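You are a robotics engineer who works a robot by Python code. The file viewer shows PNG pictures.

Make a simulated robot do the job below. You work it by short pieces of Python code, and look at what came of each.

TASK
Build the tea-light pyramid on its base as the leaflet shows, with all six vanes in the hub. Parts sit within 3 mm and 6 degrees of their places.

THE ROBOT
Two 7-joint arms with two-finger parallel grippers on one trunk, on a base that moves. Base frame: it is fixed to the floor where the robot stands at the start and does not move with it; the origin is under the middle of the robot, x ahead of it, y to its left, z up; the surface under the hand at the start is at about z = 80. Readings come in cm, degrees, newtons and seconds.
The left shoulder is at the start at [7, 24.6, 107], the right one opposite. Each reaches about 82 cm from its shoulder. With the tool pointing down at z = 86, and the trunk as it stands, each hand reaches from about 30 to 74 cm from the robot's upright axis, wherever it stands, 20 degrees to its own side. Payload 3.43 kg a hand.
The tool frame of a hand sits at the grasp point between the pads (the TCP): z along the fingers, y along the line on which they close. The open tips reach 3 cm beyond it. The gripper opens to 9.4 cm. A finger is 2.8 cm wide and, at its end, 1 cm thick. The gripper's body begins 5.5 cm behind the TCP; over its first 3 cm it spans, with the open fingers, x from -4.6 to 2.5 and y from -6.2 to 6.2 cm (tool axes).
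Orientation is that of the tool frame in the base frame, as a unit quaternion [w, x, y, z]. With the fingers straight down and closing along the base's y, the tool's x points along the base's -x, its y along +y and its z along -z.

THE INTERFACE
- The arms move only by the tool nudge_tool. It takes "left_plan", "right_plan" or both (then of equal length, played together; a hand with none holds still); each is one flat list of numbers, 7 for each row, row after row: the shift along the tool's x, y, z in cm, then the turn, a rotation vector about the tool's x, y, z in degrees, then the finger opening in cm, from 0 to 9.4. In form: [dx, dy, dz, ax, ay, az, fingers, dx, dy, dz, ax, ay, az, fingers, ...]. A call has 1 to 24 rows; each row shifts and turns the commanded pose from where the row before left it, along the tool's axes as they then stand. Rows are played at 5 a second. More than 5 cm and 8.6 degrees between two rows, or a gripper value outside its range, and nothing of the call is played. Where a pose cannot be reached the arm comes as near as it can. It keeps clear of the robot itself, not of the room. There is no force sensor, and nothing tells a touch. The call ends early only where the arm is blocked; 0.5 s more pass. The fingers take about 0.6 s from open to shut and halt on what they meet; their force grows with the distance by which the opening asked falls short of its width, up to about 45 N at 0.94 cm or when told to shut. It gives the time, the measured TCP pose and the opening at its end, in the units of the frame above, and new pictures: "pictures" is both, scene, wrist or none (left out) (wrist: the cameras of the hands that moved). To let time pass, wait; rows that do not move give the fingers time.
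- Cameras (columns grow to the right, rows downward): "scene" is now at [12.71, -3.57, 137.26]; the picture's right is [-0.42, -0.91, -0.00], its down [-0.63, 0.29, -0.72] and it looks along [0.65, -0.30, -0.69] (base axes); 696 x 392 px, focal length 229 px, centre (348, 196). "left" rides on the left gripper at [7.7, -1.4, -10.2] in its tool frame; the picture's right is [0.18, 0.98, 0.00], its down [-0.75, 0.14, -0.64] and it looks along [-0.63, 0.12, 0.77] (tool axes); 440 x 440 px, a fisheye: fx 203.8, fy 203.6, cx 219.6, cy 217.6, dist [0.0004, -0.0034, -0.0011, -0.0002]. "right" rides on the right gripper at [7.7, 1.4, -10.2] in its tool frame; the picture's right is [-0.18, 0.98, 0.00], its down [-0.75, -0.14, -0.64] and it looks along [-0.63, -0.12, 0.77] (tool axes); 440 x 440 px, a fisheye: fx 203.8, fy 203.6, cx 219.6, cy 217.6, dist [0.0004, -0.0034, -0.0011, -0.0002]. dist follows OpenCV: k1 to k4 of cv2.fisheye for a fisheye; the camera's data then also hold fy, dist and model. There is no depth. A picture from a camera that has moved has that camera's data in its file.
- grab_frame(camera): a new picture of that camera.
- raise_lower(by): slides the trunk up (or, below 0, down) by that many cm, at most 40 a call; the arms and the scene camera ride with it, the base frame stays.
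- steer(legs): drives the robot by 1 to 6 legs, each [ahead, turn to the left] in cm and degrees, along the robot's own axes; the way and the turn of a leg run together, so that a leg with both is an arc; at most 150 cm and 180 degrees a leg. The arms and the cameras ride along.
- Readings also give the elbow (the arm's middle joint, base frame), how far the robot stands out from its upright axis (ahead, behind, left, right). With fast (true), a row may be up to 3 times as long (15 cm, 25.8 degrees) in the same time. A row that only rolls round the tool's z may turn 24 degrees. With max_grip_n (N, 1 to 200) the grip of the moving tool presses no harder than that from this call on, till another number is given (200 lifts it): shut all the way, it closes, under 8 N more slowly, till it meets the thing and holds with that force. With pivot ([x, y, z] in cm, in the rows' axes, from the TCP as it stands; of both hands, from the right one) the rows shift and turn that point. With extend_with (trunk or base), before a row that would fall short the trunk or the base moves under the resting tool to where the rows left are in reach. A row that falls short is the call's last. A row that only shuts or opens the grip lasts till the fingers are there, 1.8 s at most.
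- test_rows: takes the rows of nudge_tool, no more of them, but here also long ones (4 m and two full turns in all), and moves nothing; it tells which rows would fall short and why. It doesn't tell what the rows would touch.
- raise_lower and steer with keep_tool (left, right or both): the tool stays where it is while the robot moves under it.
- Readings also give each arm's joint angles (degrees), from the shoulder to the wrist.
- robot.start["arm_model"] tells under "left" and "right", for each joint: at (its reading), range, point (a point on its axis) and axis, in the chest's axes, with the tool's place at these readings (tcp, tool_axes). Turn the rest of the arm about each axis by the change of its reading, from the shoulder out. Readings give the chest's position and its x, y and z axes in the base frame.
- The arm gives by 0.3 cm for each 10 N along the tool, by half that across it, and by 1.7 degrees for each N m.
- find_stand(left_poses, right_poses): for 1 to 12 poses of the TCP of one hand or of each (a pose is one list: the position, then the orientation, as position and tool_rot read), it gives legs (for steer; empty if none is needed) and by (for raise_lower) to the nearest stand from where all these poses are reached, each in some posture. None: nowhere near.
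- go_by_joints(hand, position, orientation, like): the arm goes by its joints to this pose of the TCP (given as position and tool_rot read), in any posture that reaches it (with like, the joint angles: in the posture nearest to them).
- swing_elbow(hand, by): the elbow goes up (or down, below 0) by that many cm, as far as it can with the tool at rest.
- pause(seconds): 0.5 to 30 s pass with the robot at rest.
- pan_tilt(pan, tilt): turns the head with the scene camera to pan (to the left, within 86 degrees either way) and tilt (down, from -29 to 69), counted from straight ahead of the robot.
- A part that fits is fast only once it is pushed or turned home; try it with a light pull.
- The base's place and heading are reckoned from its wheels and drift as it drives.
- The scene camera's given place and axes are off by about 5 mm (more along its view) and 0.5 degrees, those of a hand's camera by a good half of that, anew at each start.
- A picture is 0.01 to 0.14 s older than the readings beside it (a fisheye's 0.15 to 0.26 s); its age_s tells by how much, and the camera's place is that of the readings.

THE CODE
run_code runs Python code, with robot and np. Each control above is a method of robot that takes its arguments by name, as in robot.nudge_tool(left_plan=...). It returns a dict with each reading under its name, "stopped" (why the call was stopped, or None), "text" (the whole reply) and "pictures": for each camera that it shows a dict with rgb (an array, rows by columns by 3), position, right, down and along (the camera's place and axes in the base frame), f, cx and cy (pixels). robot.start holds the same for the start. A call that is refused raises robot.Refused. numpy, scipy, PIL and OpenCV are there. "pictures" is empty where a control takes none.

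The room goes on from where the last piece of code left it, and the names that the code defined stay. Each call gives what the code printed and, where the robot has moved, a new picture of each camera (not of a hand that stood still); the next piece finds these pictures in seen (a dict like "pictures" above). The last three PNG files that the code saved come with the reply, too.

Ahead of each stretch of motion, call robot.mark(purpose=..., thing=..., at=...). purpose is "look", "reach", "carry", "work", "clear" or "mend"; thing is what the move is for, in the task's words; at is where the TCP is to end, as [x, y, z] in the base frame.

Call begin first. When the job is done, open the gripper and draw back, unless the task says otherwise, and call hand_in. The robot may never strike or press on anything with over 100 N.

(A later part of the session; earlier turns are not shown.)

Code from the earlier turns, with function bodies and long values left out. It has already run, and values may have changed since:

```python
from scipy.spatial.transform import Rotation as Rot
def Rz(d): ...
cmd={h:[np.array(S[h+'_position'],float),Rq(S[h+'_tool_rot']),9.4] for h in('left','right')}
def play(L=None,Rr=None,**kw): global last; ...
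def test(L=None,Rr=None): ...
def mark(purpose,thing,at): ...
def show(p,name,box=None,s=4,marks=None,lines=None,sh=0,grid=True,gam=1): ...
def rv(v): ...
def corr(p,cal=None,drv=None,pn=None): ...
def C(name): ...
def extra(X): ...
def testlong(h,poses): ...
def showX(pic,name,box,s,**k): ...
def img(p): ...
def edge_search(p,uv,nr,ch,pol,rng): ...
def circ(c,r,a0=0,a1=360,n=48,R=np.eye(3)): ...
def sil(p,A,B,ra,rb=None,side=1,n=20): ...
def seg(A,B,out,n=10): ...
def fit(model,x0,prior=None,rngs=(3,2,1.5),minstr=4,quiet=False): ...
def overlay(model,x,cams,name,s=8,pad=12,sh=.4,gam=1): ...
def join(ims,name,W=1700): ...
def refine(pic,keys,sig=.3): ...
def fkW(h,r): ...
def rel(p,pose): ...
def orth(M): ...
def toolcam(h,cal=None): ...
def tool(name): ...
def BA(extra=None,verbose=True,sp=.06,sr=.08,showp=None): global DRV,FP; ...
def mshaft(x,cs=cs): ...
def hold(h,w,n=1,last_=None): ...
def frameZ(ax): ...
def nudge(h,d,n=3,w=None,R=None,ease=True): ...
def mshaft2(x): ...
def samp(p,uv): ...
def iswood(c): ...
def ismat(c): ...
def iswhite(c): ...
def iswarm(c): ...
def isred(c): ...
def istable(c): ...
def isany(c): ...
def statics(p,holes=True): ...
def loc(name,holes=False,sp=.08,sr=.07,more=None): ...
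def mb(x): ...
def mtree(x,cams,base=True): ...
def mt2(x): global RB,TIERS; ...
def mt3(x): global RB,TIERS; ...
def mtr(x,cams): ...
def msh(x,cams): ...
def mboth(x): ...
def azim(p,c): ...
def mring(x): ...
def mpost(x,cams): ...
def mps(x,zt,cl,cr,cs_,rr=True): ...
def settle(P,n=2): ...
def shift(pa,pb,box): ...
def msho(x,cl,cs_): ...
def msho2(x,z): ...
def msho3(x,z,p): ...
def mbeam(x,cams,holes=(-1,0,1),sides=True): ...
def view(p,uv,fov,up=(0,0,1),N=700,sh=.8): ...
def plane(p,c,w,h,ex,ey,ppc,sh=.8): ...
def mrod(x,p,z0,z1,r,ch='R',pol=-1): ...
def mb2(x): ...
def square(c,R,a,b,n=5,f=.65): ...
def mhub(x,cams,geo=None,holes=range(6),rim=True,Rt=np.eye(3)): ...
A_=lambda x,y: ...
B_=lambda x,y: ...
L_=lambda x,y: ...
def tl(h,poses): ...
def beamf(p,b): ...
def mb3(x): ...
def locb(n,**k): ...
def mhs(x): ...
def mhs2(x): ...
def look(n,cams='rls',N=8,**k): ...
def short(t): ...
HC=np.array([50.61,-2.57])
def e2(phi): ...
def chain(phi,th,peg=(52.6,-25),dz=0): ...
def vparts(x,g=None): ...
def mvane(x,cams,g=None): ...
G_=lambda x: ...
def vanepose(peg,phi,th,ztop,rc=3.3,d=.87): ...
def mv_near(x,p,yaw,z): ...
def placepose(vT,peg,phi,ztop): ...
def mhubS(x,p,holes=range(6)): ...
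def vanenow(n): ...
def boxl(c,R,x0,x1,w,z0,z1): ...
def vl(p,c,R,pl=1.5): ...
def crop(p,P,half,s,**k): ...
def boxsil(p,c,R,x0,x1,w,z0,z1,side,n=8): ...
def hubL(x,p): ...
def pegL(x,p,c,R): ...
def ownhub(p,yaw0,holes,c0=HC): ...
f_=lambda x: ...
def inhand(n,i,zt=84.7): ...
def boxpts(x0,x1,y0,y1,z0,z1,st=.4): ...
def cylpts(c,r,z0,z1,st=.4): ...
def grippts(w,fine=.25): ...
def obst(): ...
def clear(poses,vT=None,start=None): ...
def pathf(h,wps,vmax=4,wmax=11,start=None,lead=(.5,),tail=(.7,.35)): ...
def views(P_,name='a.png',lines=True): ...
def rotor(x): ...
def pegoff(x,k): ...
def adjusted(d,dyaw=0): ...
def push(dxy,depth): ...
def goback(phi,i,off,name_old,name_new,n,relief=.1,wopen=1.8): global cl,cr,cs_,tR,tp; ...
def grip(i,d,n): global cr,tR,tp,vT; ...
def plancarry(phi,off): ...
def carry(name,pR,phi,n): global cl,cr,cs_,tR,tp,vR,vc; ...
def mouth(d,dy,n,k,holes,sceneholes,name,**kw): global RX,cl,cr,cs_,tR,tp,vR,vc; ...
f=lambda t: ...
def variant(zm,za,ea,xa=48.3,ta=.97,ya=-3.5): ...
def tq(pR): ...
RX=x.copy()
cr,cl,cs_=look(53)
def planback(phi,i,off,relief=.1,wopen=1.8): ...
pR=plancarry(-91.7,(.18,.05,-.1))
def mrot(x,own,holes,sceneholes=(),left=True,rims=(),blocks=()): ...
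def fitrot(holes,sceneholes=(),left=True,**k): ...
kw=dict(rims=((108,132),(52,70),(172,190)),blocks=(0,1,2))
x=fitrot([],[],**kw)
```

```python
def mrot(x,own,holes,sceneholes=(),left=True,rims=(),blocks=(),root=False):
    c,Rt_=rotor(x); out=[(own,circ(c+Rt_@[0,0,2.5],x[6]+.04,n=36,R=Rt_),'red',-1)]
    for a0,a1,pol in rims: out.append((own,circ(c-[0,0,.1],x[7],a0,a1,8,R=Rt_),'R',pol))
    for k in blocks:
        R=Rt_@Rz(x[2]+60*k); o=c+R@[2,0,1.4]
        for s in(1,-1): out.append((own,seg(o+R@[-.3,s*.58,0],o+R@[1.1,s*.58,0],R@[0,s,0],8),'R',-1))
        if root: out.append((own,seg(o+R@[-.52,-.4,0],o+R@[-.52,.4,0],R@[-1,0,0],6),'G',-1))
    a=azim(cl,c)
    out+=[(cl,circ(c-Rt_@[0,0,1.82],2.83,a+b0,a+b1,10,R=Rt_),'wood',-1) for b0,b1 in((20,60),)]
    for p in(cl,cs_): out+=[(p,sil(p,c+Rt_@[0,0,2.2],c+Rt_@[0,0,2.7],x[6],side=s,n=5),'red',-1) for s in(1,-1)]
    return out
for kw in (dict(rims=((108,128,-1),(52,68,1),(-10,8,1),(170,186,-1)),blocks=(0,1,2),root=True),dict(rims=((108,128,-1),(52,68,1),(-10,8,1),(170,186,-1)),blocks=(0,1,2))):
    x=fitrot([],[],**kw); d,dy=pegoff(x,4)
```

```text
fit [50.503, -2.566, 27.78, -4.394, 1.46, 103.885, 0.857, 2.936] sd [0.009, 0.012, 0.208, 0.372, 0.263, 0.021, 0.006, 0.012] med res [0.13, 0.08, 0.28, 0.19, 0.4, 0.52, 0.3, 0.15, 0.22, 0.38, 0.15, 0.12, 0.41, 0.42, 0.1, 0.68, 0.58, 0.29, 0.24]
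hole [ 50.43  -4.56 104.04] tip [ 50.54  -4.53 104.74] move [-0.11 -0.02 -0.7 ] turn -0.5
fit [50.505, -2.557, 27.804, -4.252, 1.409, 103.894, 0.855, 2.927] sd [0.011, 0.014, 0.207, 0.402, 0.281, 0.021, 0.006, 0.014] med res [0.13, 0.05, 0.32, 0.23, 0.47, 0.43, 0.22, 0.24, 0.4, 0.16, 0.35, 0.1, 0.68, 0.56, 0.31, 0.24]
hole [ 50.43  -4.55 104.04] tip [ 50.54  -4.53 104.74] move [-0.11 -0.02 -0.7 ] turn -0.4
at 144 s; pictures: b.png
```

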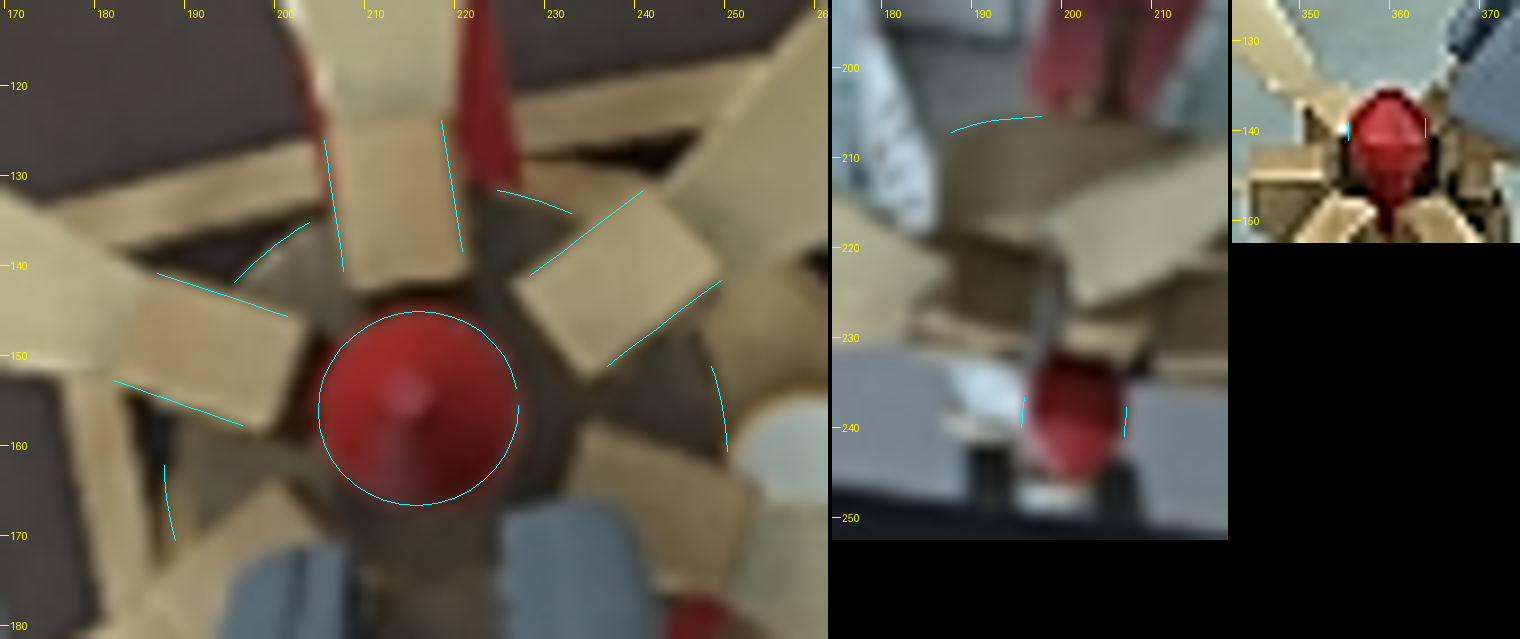

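```python
RX=x.copy(); RX[3]=-3; RX[5]=103.84; RX[7]=2.91
d,dy=mouth([-.11,-.02,-.55],-.4,57,4,[],[],'sixth vane',**kw)
```

```text
right pos [ 50.25  -6.31 109.33] err [ 0.05  0.05 -0.14] rot err [-0.22  0.06 -0.17] w 1.12 q [163.7, 1.1, 13.9, 93.5, 47.9, -76.7, 117.3] elb [ 18.69 -24.26 134.06]
t 144.9 stopped None chest [  0.25   0.03 107.  ]
loc r57 [ 0.22 -0.01 -0.01  0.06  0.1   0.02] [(14, 0.04), (8, -0.02), (7, 0.17), (12, -0.19), (15, 0.08), (7, -0.08), (21, -0.47), (30, 0.19), (6, -0.03), (2, -0.94)]
loc l57 [ 0.08 -0.06 -0.03 -0.02 -0.06  0.08] [(28, -0.22), (35, 0.06), (3, -0.13), (14, -0.1), (24, -0.12), (3, -0.47), (13, -0.03), (24, -0.03), (30, 0.2), (30, 0.16), (4, 0.97), (16, 0.05)]
loc s57 [ 0.11  0.03 -0.03  0.01  0.04 -0.02] [(34, 0.09), (3, 0.16), (24, 0.09), (11, -0.16), (24, 0.07), (30, -0.04), (17, -0.26), (29, -0.24), (7, -0.3), (13, -0.08), (8, 0.92), (16, 0.32)]
[ 0.22  0.12 -0.18]
fit [50.529, -2.546, 27.807, -4.139, 1.057, 103.921, 0.853, 2.895] sd [0.01, 0.013, 0.203, 0.364, 0.259, 0.02, 0.005, 0.013] med res [0.08, 0.08, 0.27, 0.37, 0.26, 0.25, 0.1, 0.4, 0.2, 0.33, 0.37, 0.1, 0.38, 0.49, 0.2, 0.36]
hole [ 50.45  -4.54 104.07] tip [ 50.47  -4.6  104.14] move [-0.01  0.06 -0.08] turn 0.0
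at 145 s; pictures: scene, right, b.png, a.png
```

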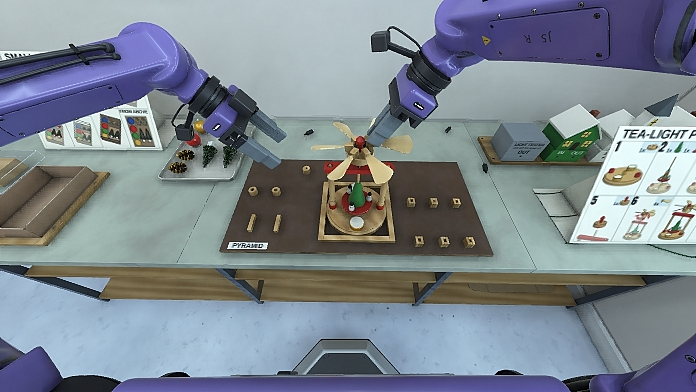

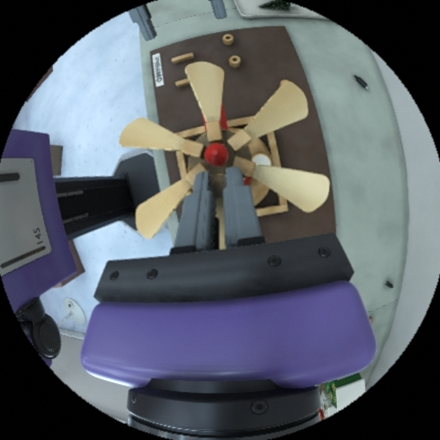

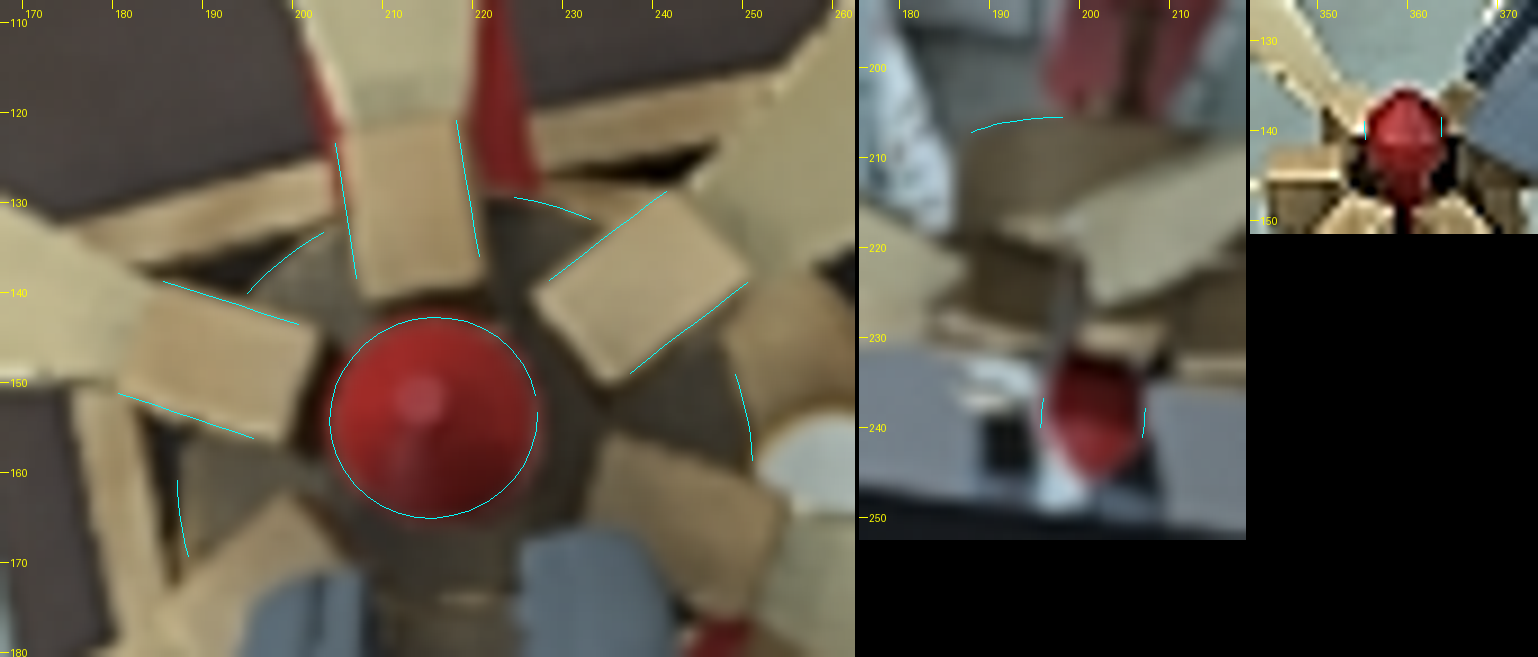

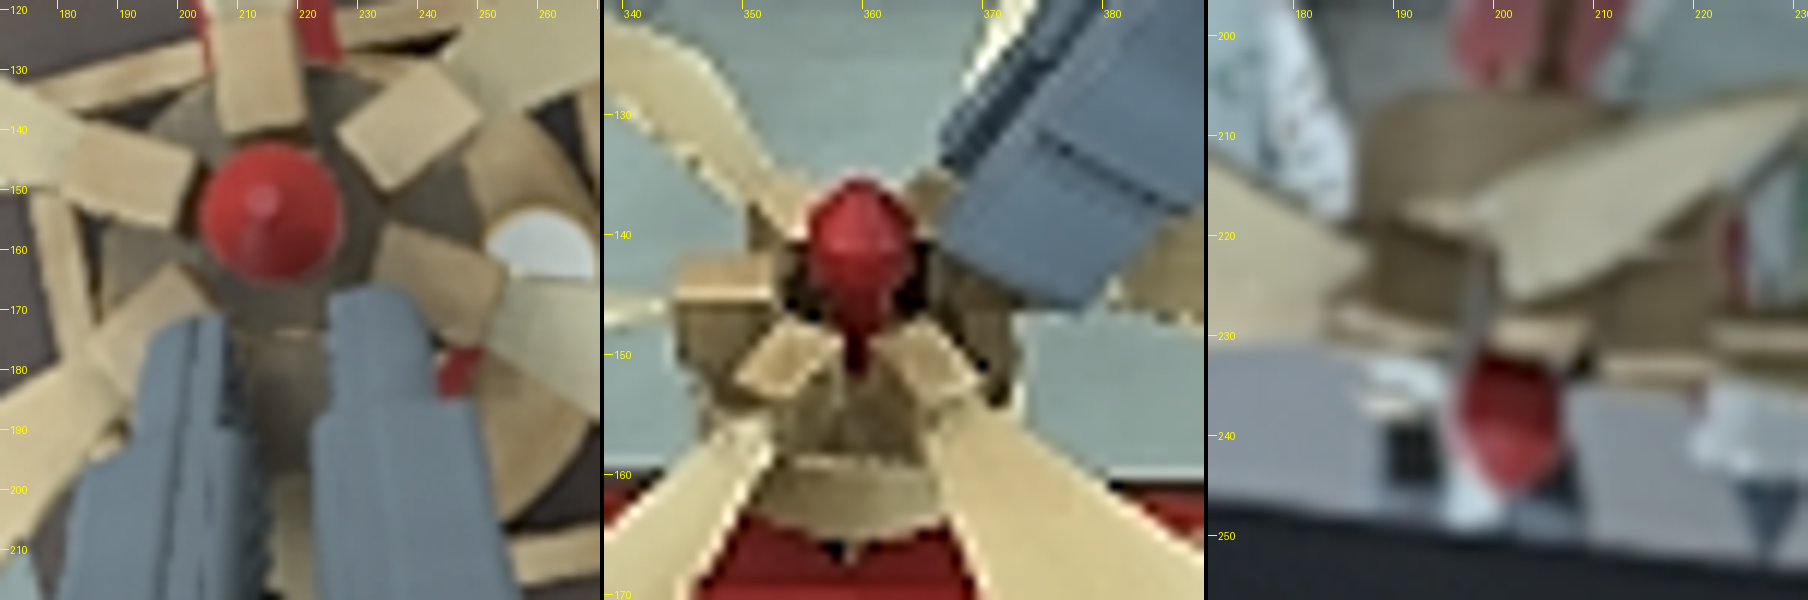

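```python
r=push(np.array([0,.04]),1.68)
cr,cl,cs_=look(58); tp,tR=tool('r58'); print(tp-cmd['right'][0]); vc,vR=vanenow('r58'); print(vc,np.degrees(Rot.from_matrix(vR@Rz(-92.2).T).as_rotvec()))
views(np.array([*HC+e2(-90),104.5]))
```

```text
right pos [ 50.36  -6.32 107.87] err [0.15 0.01 0.08] rot err [-0.06 -0.1  -0.12] w 1.12 q [162.7, 1.0, 13.8, 95.0, 47.5, -74.1, 114.9] elb [ 18.98 -24.1  133.98]
t 146.5 stopped None chest [  0.25   0.02 107.  ]
loc r58 [ 0.1   0.05 -0.09  0.06  0.09  0.02] [(19, 0.07), (8, -0.03), (7, 0.04), (11, -0.18), (15, 0.09), (8, -0.16), (19, -0.54), (30, 0.09), (6, 0.06)]
loc l58 [ 0.08 -0.05 -0.03 -0.04 -0.08  0.04] [(26, -0.15), (35, 0.09), (3, 0.0), (13, -0.14), (24, -0.1), (4, -0.38), (12, -0.02), (24, 0.01), (30, 0.18), (30, 0.18), (4, 0.62), (16, 0.1)]
loc s58 [ 0.07  0.05 -0.01 -0.    0.03 -0.01] [(32, 0.08), (4, 0.09), (24, 0.08), (12, -0.11), (24, 0.06), (30, -0.02), (16, -0.24), (29, -0.27), (7, -0.27), (13, -0.13), (9, 0.64), (16, 0.3)]
[0.19 0.13 0.02]
[ 50.44  -4.55 105.39] [-0.02  0.12  0.02]
at 147 s; pictures: scene, right, a.png
```

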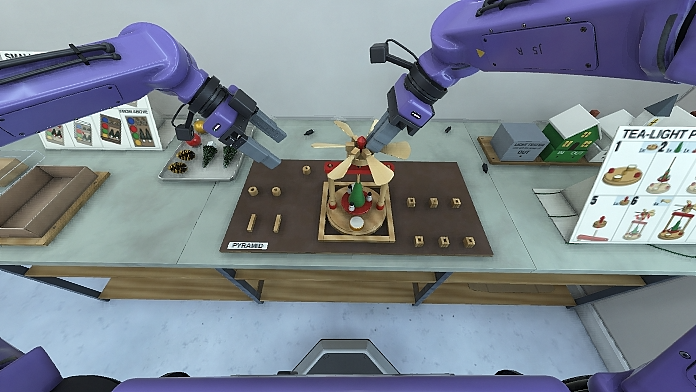

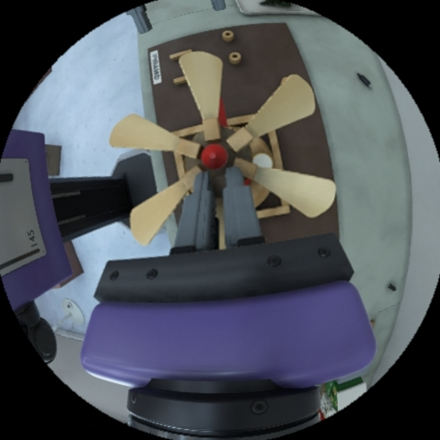

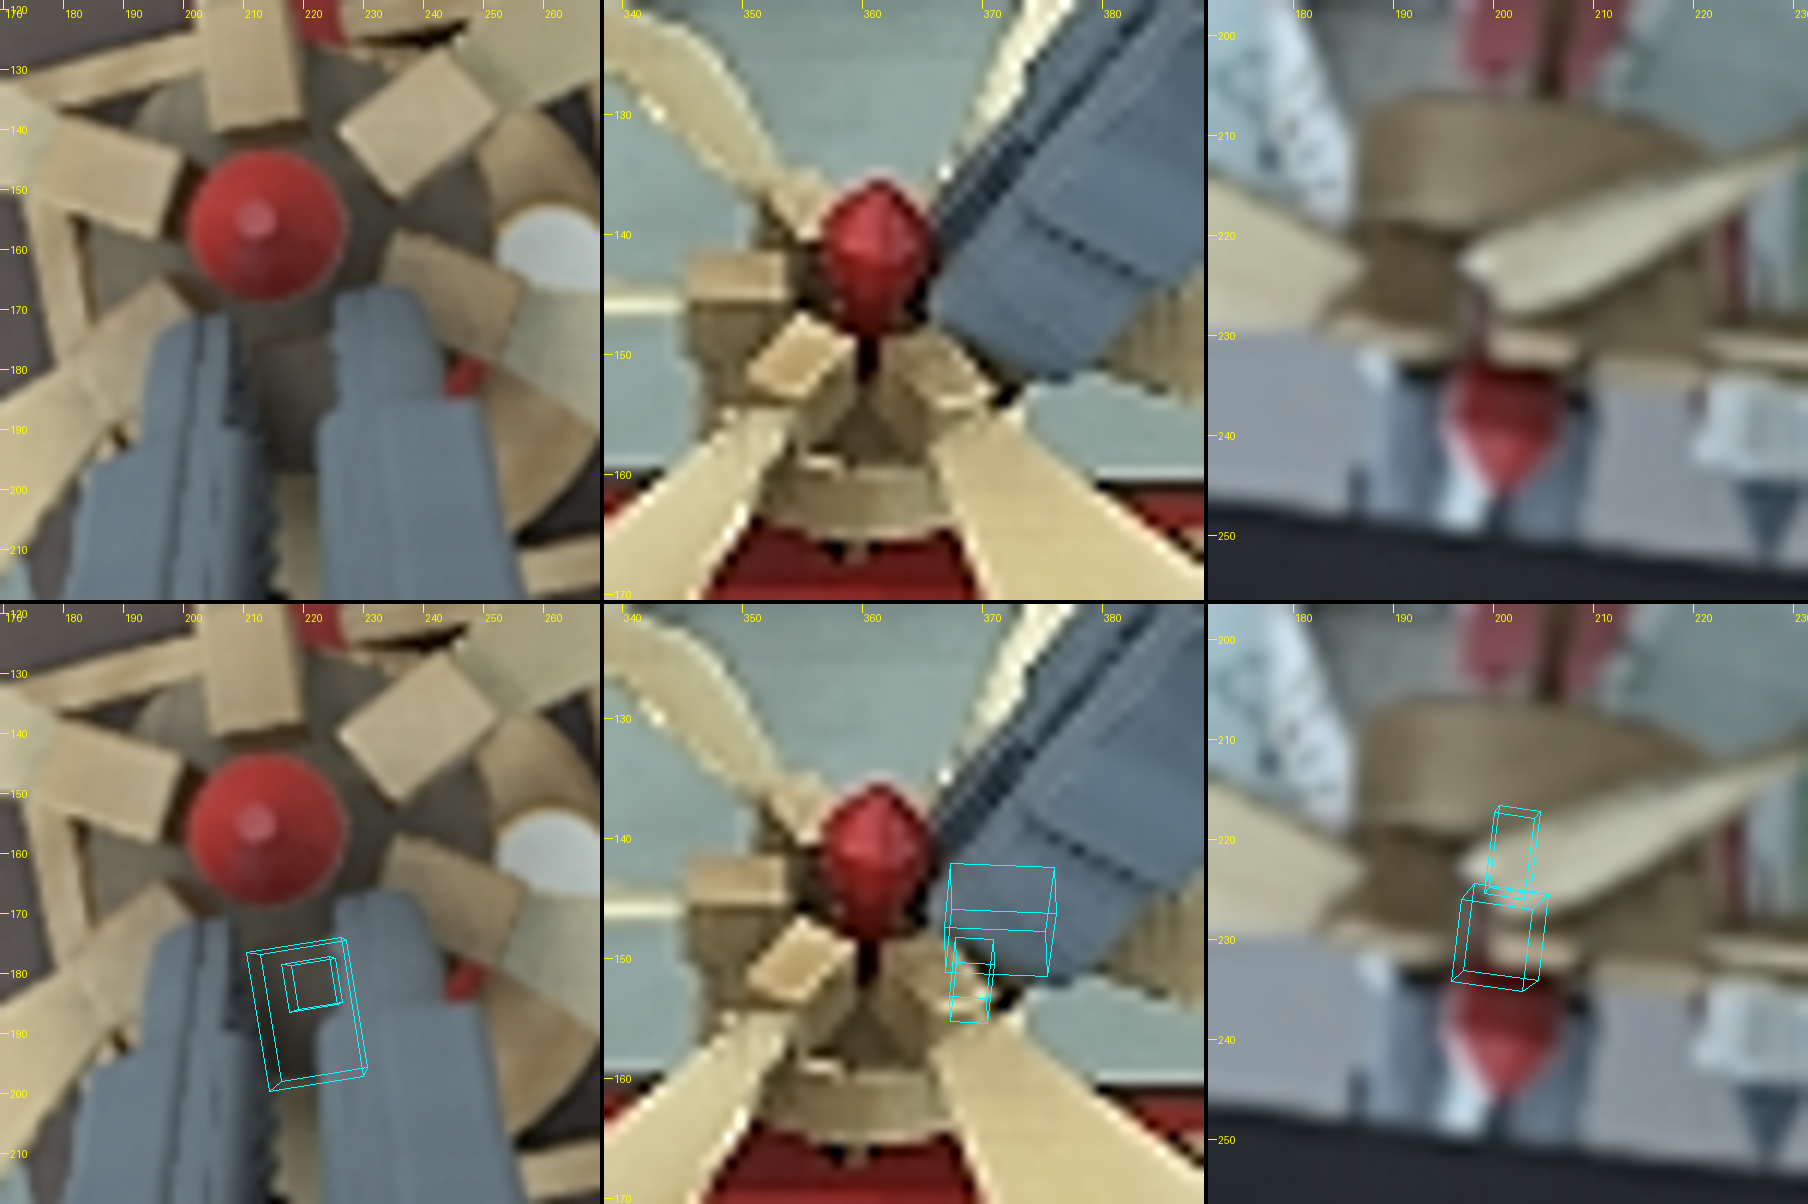

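```python
DONE=[28,208,148,-32,88,-92]
p0,R0,_=cmd['right']; p1=p0+[0,0,.2]; e=np.r_[e2(-92.2),0]
wr=[(p1+e*.7+[0,0,3.2],R0,1.6),(np.array([50,-11,114.5]),R0,4.5),(np.array([49.5,-20,117]),R0,9.4)]
pR=pathf('right',wr,vmax=3.2,wmax=8,start=[p1,R0,1.6],lead=(.4,.7)); clear(pR,start=[p1,R0,1.6]); r=test(Rr=pR); assert 'every row' in r['text']
mark('clear','sixth vane',pR[-1][0]); play(Rr=[[p1,R0,0],[p1,R0,1.6]]); r=play(Rr=settle(pR),max_grip_n=200)
cr,cl,cs_=look(59)
P_=np.array([*HC,104.5]); join([crop(cs_,P_,58,8),crop(cr,P_,65,7,sh=.5,gam=.8),crop(cl,P_,65,7,sh=.5,gam=.8),crop(cs_,np.array([*HC,92]),58,8)],'a.png',W=1860)
```

```text
hand [0.3, 1.4, 3.8, 5.6, 6.7, 8.1, 9.7, 10.6]
every row is in reach
right pos [ 50.35  -6.31 107.92] err [ 0.14  0.02 -0.07] rot err [ 0.03 -0.03 -0.03] w 1.61 q [162.8, 1.1, 13.9, 95.0, 47.5, -74.2, 115.0] elb [ 18.98 -24.1  133.98]
t 147.2 stopped None chest [  0.27   0.02 107.  ]
right pos [ 49.7  -19.86 116.9 ] err [ 0.2   0.14 -0.1 ] rot err [-0.13 -0.01 -0.19] w 9.38 q [169.4, 13.3, 4.1, 86.4, 46.1, -98.2, 122.3] elb [ 15.59 -30.7  134.35]
t 149.3 stopped None chest [  0.27   0.02 106.95]
loc r59 [ 0.12  0.09 -0.19  0.27  0.04 -0.02] [(35, 0.15), (27, 0.11), (20, 0.03), (14, -0.15), (1, -1.3), (19, -0.3), (23, -0.47), (25, 0.1), (8, -0.21), (4, -0.56), (9, -0.18)]
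loc l59 [ 0.07 -0.04 -0.02 -0.03 -0.07  0.05] [(27, -0.18), (35, 0.08), (5, -0.1), (12, -0.14), (24, -0.11), (3, -0.48), (12, -0.03), (24, -0.03), (30, 0.19), (30, 0.16), (4, 0.66), (16, 0.06)]
loc s59 [ 0.09  0.02 -0.02  0.01  0.03 -0.02] [(33, 0.13), (4, 0.14), (24, 0.05), (11, -0.09), (24, 0.05), (30, -0.06), (15, -0.25), (30, -0.26), (7, -0.28), (13, -0.14), (9, 0.5), (16, 0.41)]
at 149 s; pictures: scene, right, a.png
```

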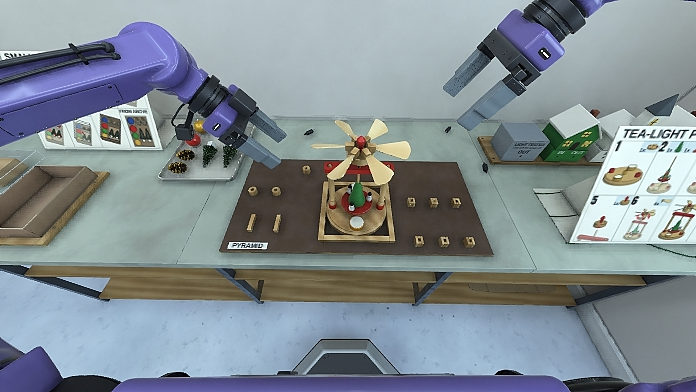

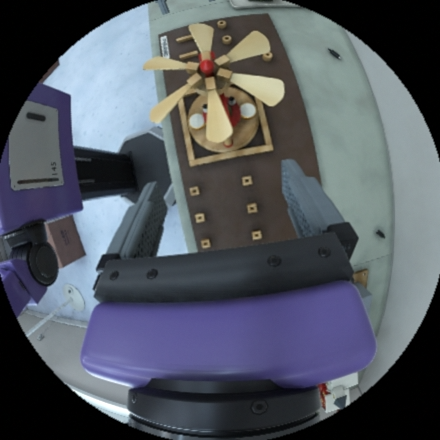

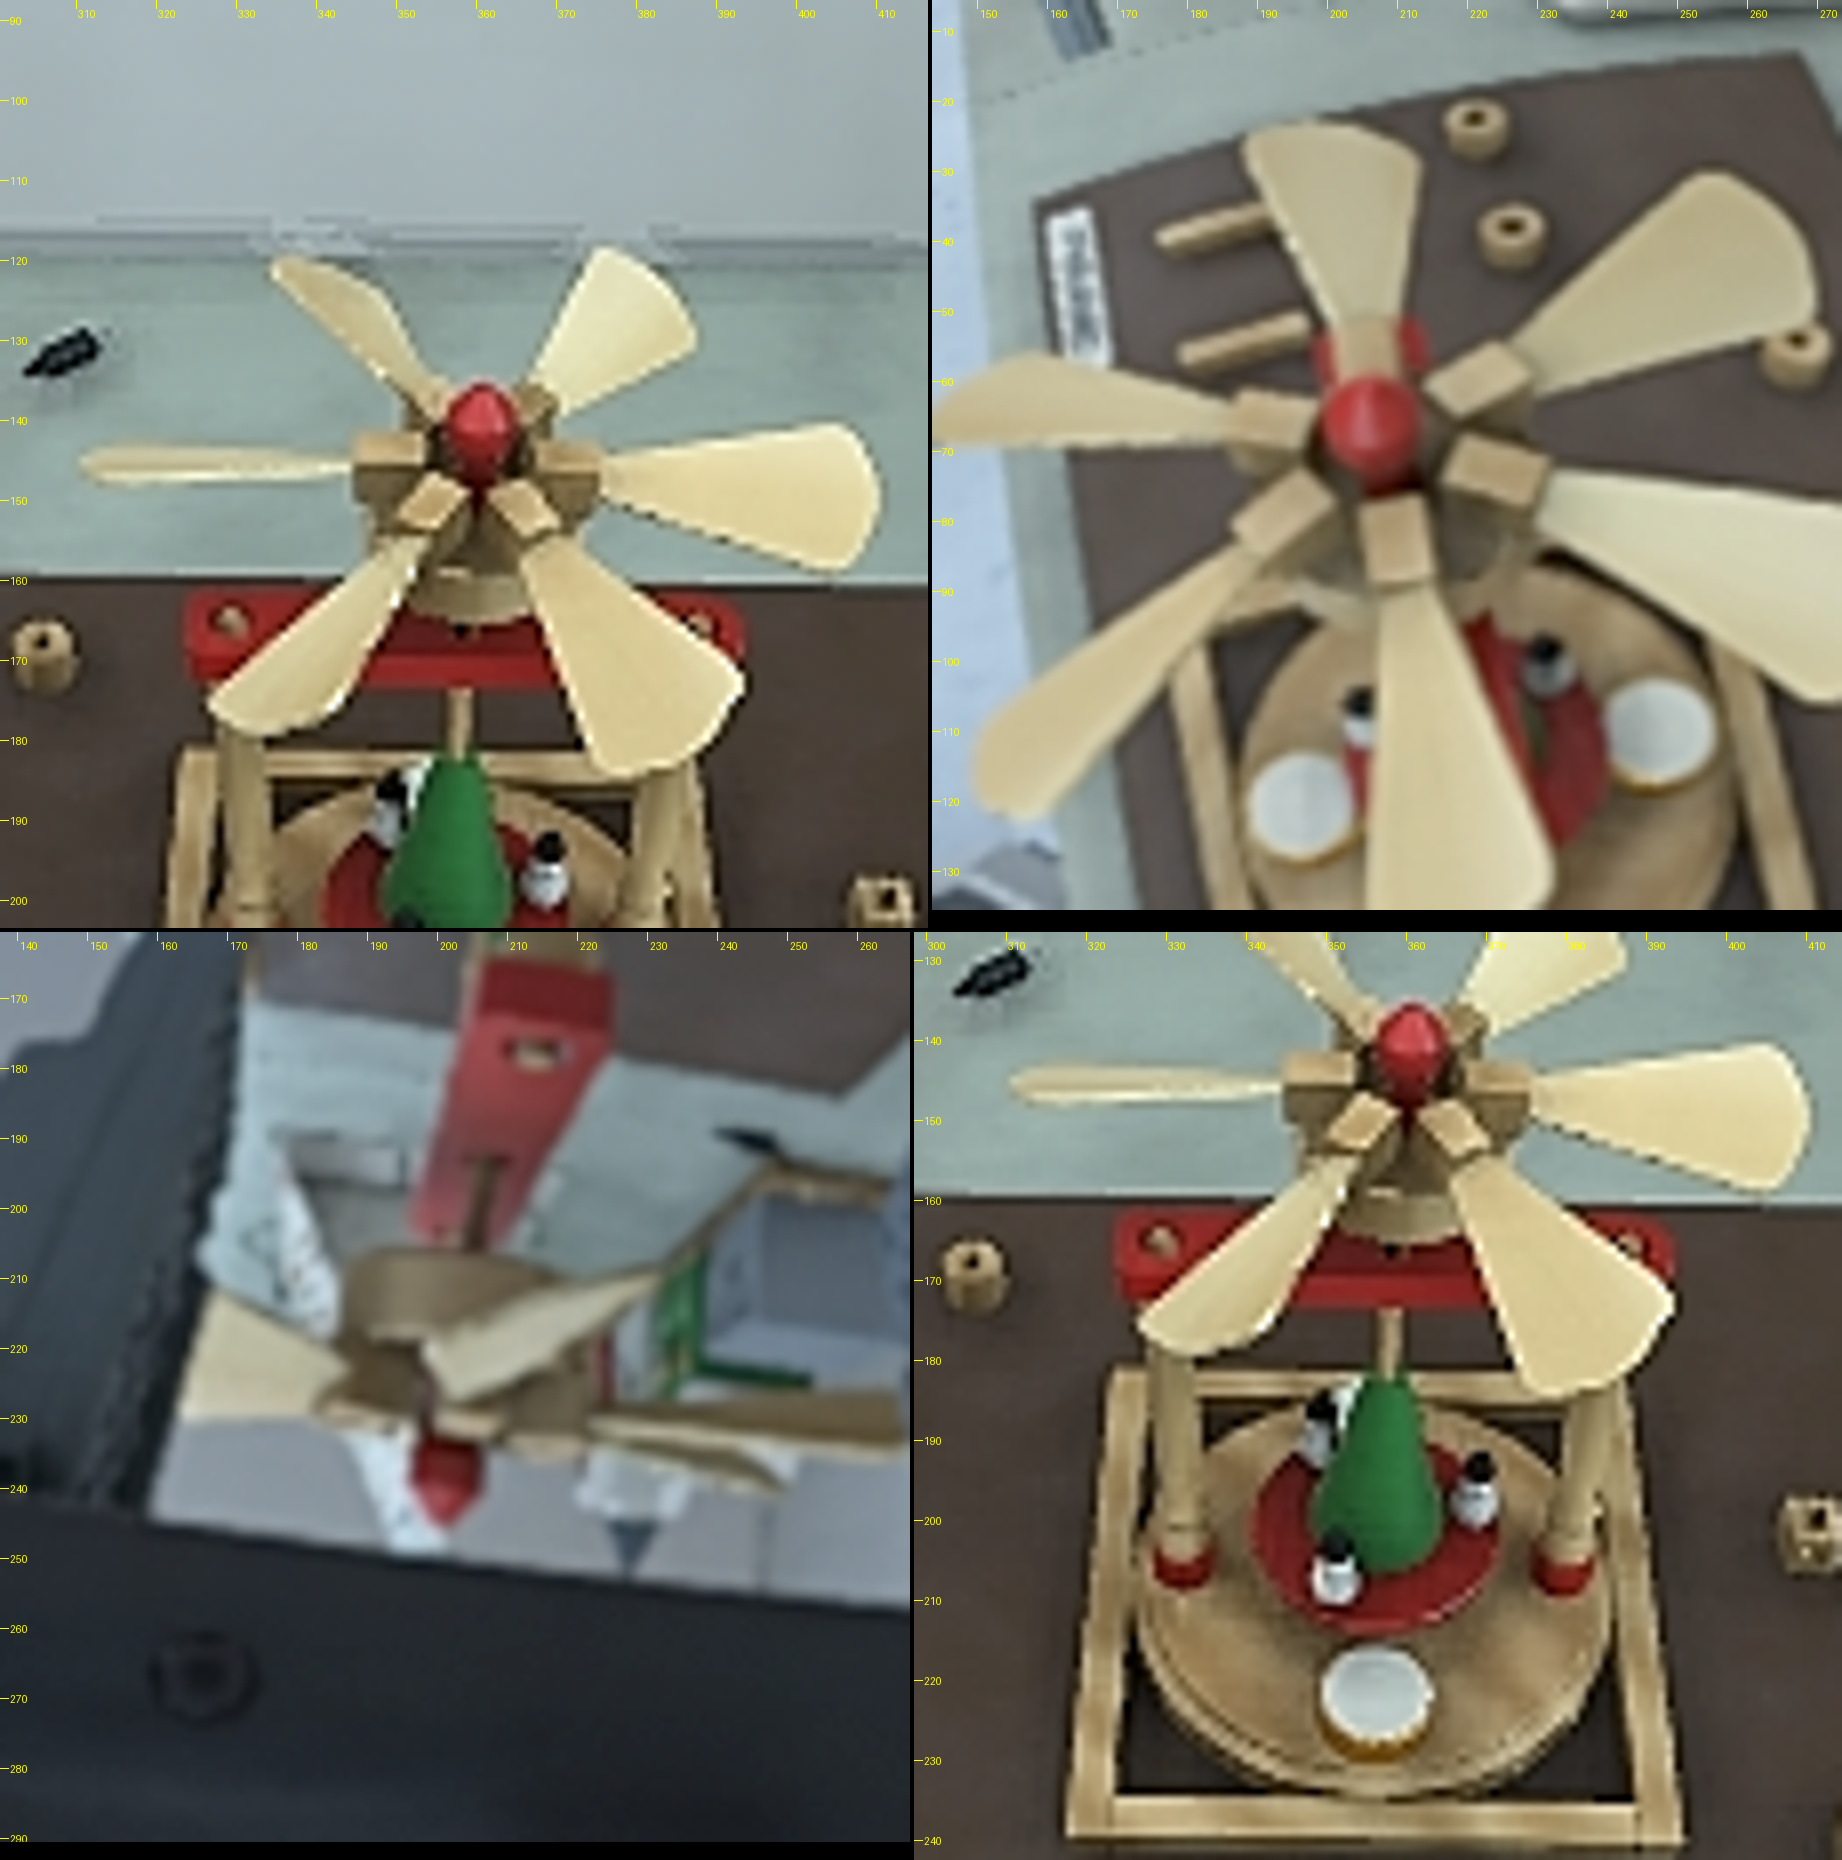

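```python
def mfin(x):
    c,Rt_=rotor(x); out=[(cr,circ(c+Rt_@[0,0,2.5],x[6]+.04,n=36,R=Rt_),'red',-1)]
    for p in(cl,cs_): out+=[(p,sil(p,c+Rt_@[0,0,2.2],c+Rt_@[0,0,2.7],x[6],side=s,n=5),'red',-1) for s in(1,-1)]
    a=azim(cl,c); out+=[(cl,circ(c-Rt_@[0,0,1.82],2.83,a+b0,a+b1,10,R=Rt_),'wood',-1) for b0,b1 in((20,60),(-45,-15))]
    for k in range(6):
        R=Rt_@Rz(x[2]+60*k); o=c+R@[2,0,1.4]
        for s in(1,-1): out.append((cr,seg(o+R@[-.3,s*.58,0],o+R@[1.1,s*.58,0],R@[0,s,0],8),'R',-1))
    return out
x=fit(mfin,[50.55,-2.6,28,0,0,103.83,.857,2.91],prior=[.2,.2,3,2,2,.1,.01,.015])
c,Rt_=rotor(x); ims=[]
for p,h,s in((cs_,24,18),(cr,32,13),(cl,28,15)):
    L=[]
    for k in range(6):
        R=Rt_@Rz(x[2]+60*k); L+=vl(p,c+R@[2,0,1.4],R)[1:2]
    ims.append(crop(p,c+[0,0,1],h,s,sh=.5,gam=.8,lines=L))
ims.append(show(cs_,None,(565,120,696,250),6.6,sh=.6))
join(ims,'a.png',W=1800)
```

```text
fit [50.478, -2.577, 27.123, -0.885, -0.346, 103.884, 0.829, 2.91] sd [0.017, 0.027, 0.204, 0.612, 0.467, 0.018, 0.012, 0.015] med res [0.15, 0.71, 0.23, 0.61, 0.49, 0.15, 0.13, 0.13, 0.37, 0.19, 0.09, 0.06, 0.24, 0.08, 0.13, 0.06, 0.25, 0.41, 0.2]
at 149 s; pictures: a.png
```

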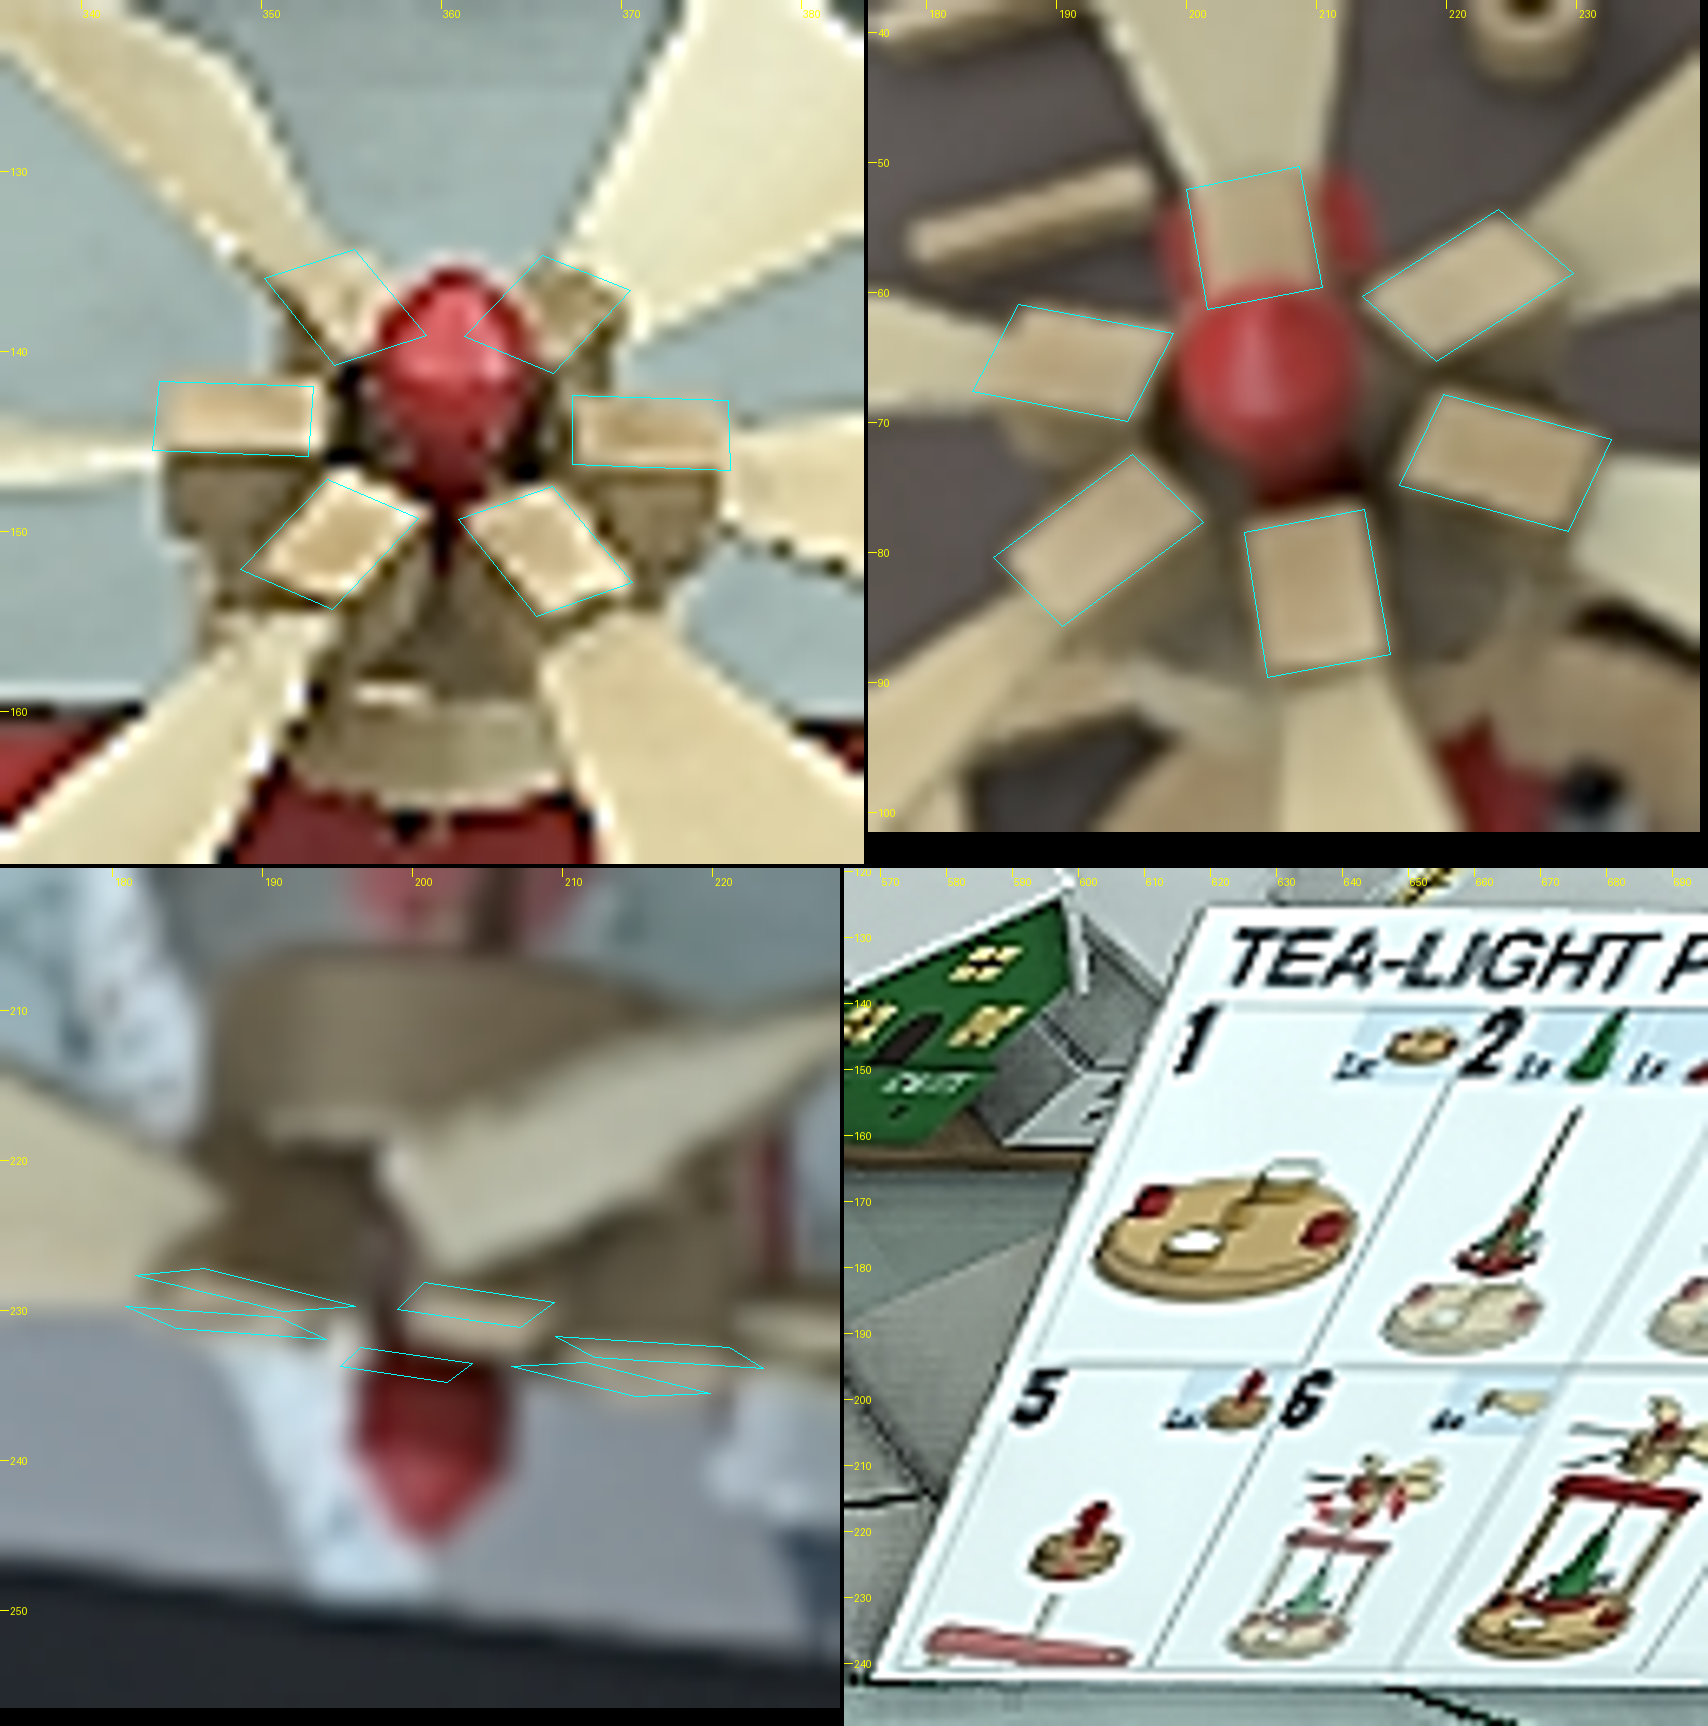

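```python
import time; time.sleep(2)
old=cs_['avg'].copy(); cr,cl,cs_=look(60)
x2=fit(mfin,x,prior=[.2,.2,3,2,2,.1,.01,.015])
D=np.abs(cs_['avg']/cs_['avg'][100:260,290:430].mean()-old/old[100:260,290:430].mean())[100:260,290:430].mean(2); print(D.mean(),D.max())
show(cs_,'a.png',(200,95,520,270),5.5,sh=.4,grid=False)
```

```text
loc r60 [ 0.11  0.1  -0.18  0.27  0.03 -0.02] [(35, 0.15), (27, 0.11), (20, 0.02), (14, -0.15), (1, -1.3), (19, -0.31), (23, -0.48), (25, 0.1), (8, -0.23), (4, -0.59), (9, -0.21)]
loc l60 [ 0.07 -0.05 -0.02 -0.02 -0.07  0.04] [(27, -0.18), (35, 0.08), (4, -0.07), (12, -0.13), (24, -0.11), (4, -0.44), (12, -0.02), (24, -0.03), (29, 0.19), (30, 0.15), (4, 0.66), (16, 0.04)]
loc s60 [ 0.09  0.02 -0.02  0.02  0.03 -0.02] [(33, 0.13), (4, 0.14), (24, 0.05), (11, -0.09), (24, 0.05), (30, -0.06), (15, -0.25), (29, -0.26), (7, -0.27), (13, -0.14), (9, 0.5), (16, 0.42)]
fit [50.469, -2.577, 27.168, -1.006, -0.215, 103.884, 0.828, 2.91] sd [0.017, 0.027, 0.206, 0.601, 0.467, 0.018, 0.007, 0.015] med res [0.13, 0.72, 0.05, 0.66, 0.49, 0.2, 0.16, 0.12, 0.37, 0.2, 0.12, 0.07, 0.25, 0.08, 0.12, 0.06, 0.26, 0.43, 0.18]
0.0027565332 0.013655643
at 149 s; pictures: a.png
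```

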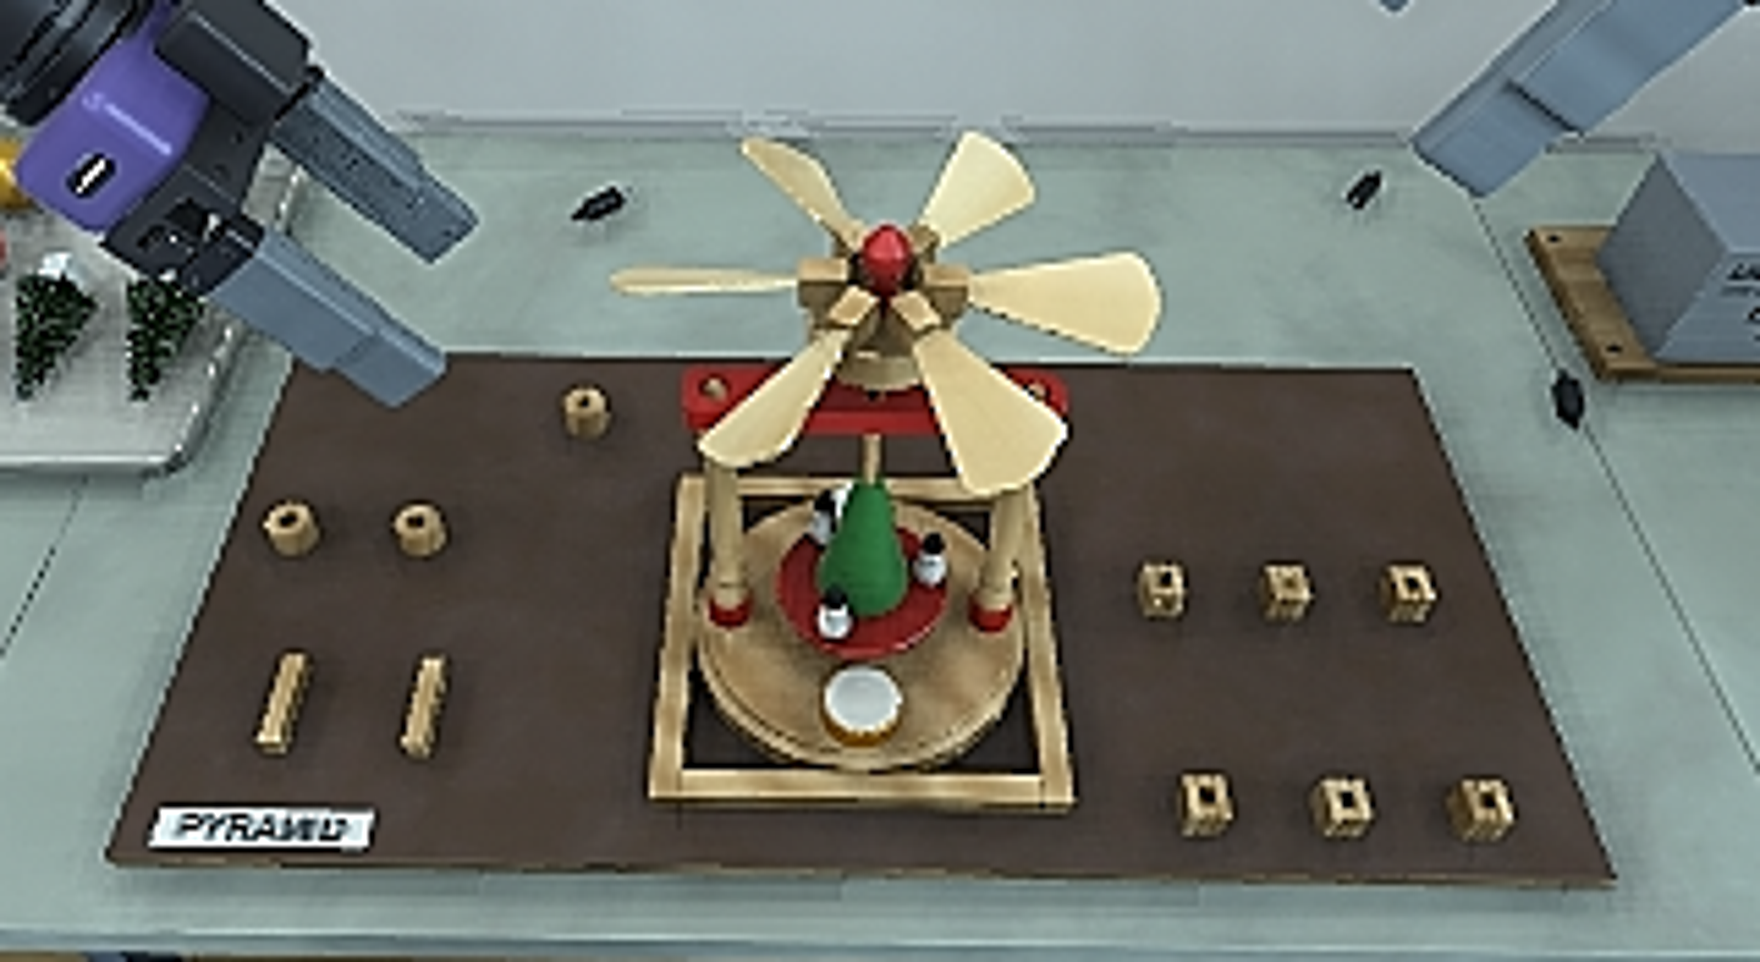

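Request:
hand_in()

```text
Handed in.
```

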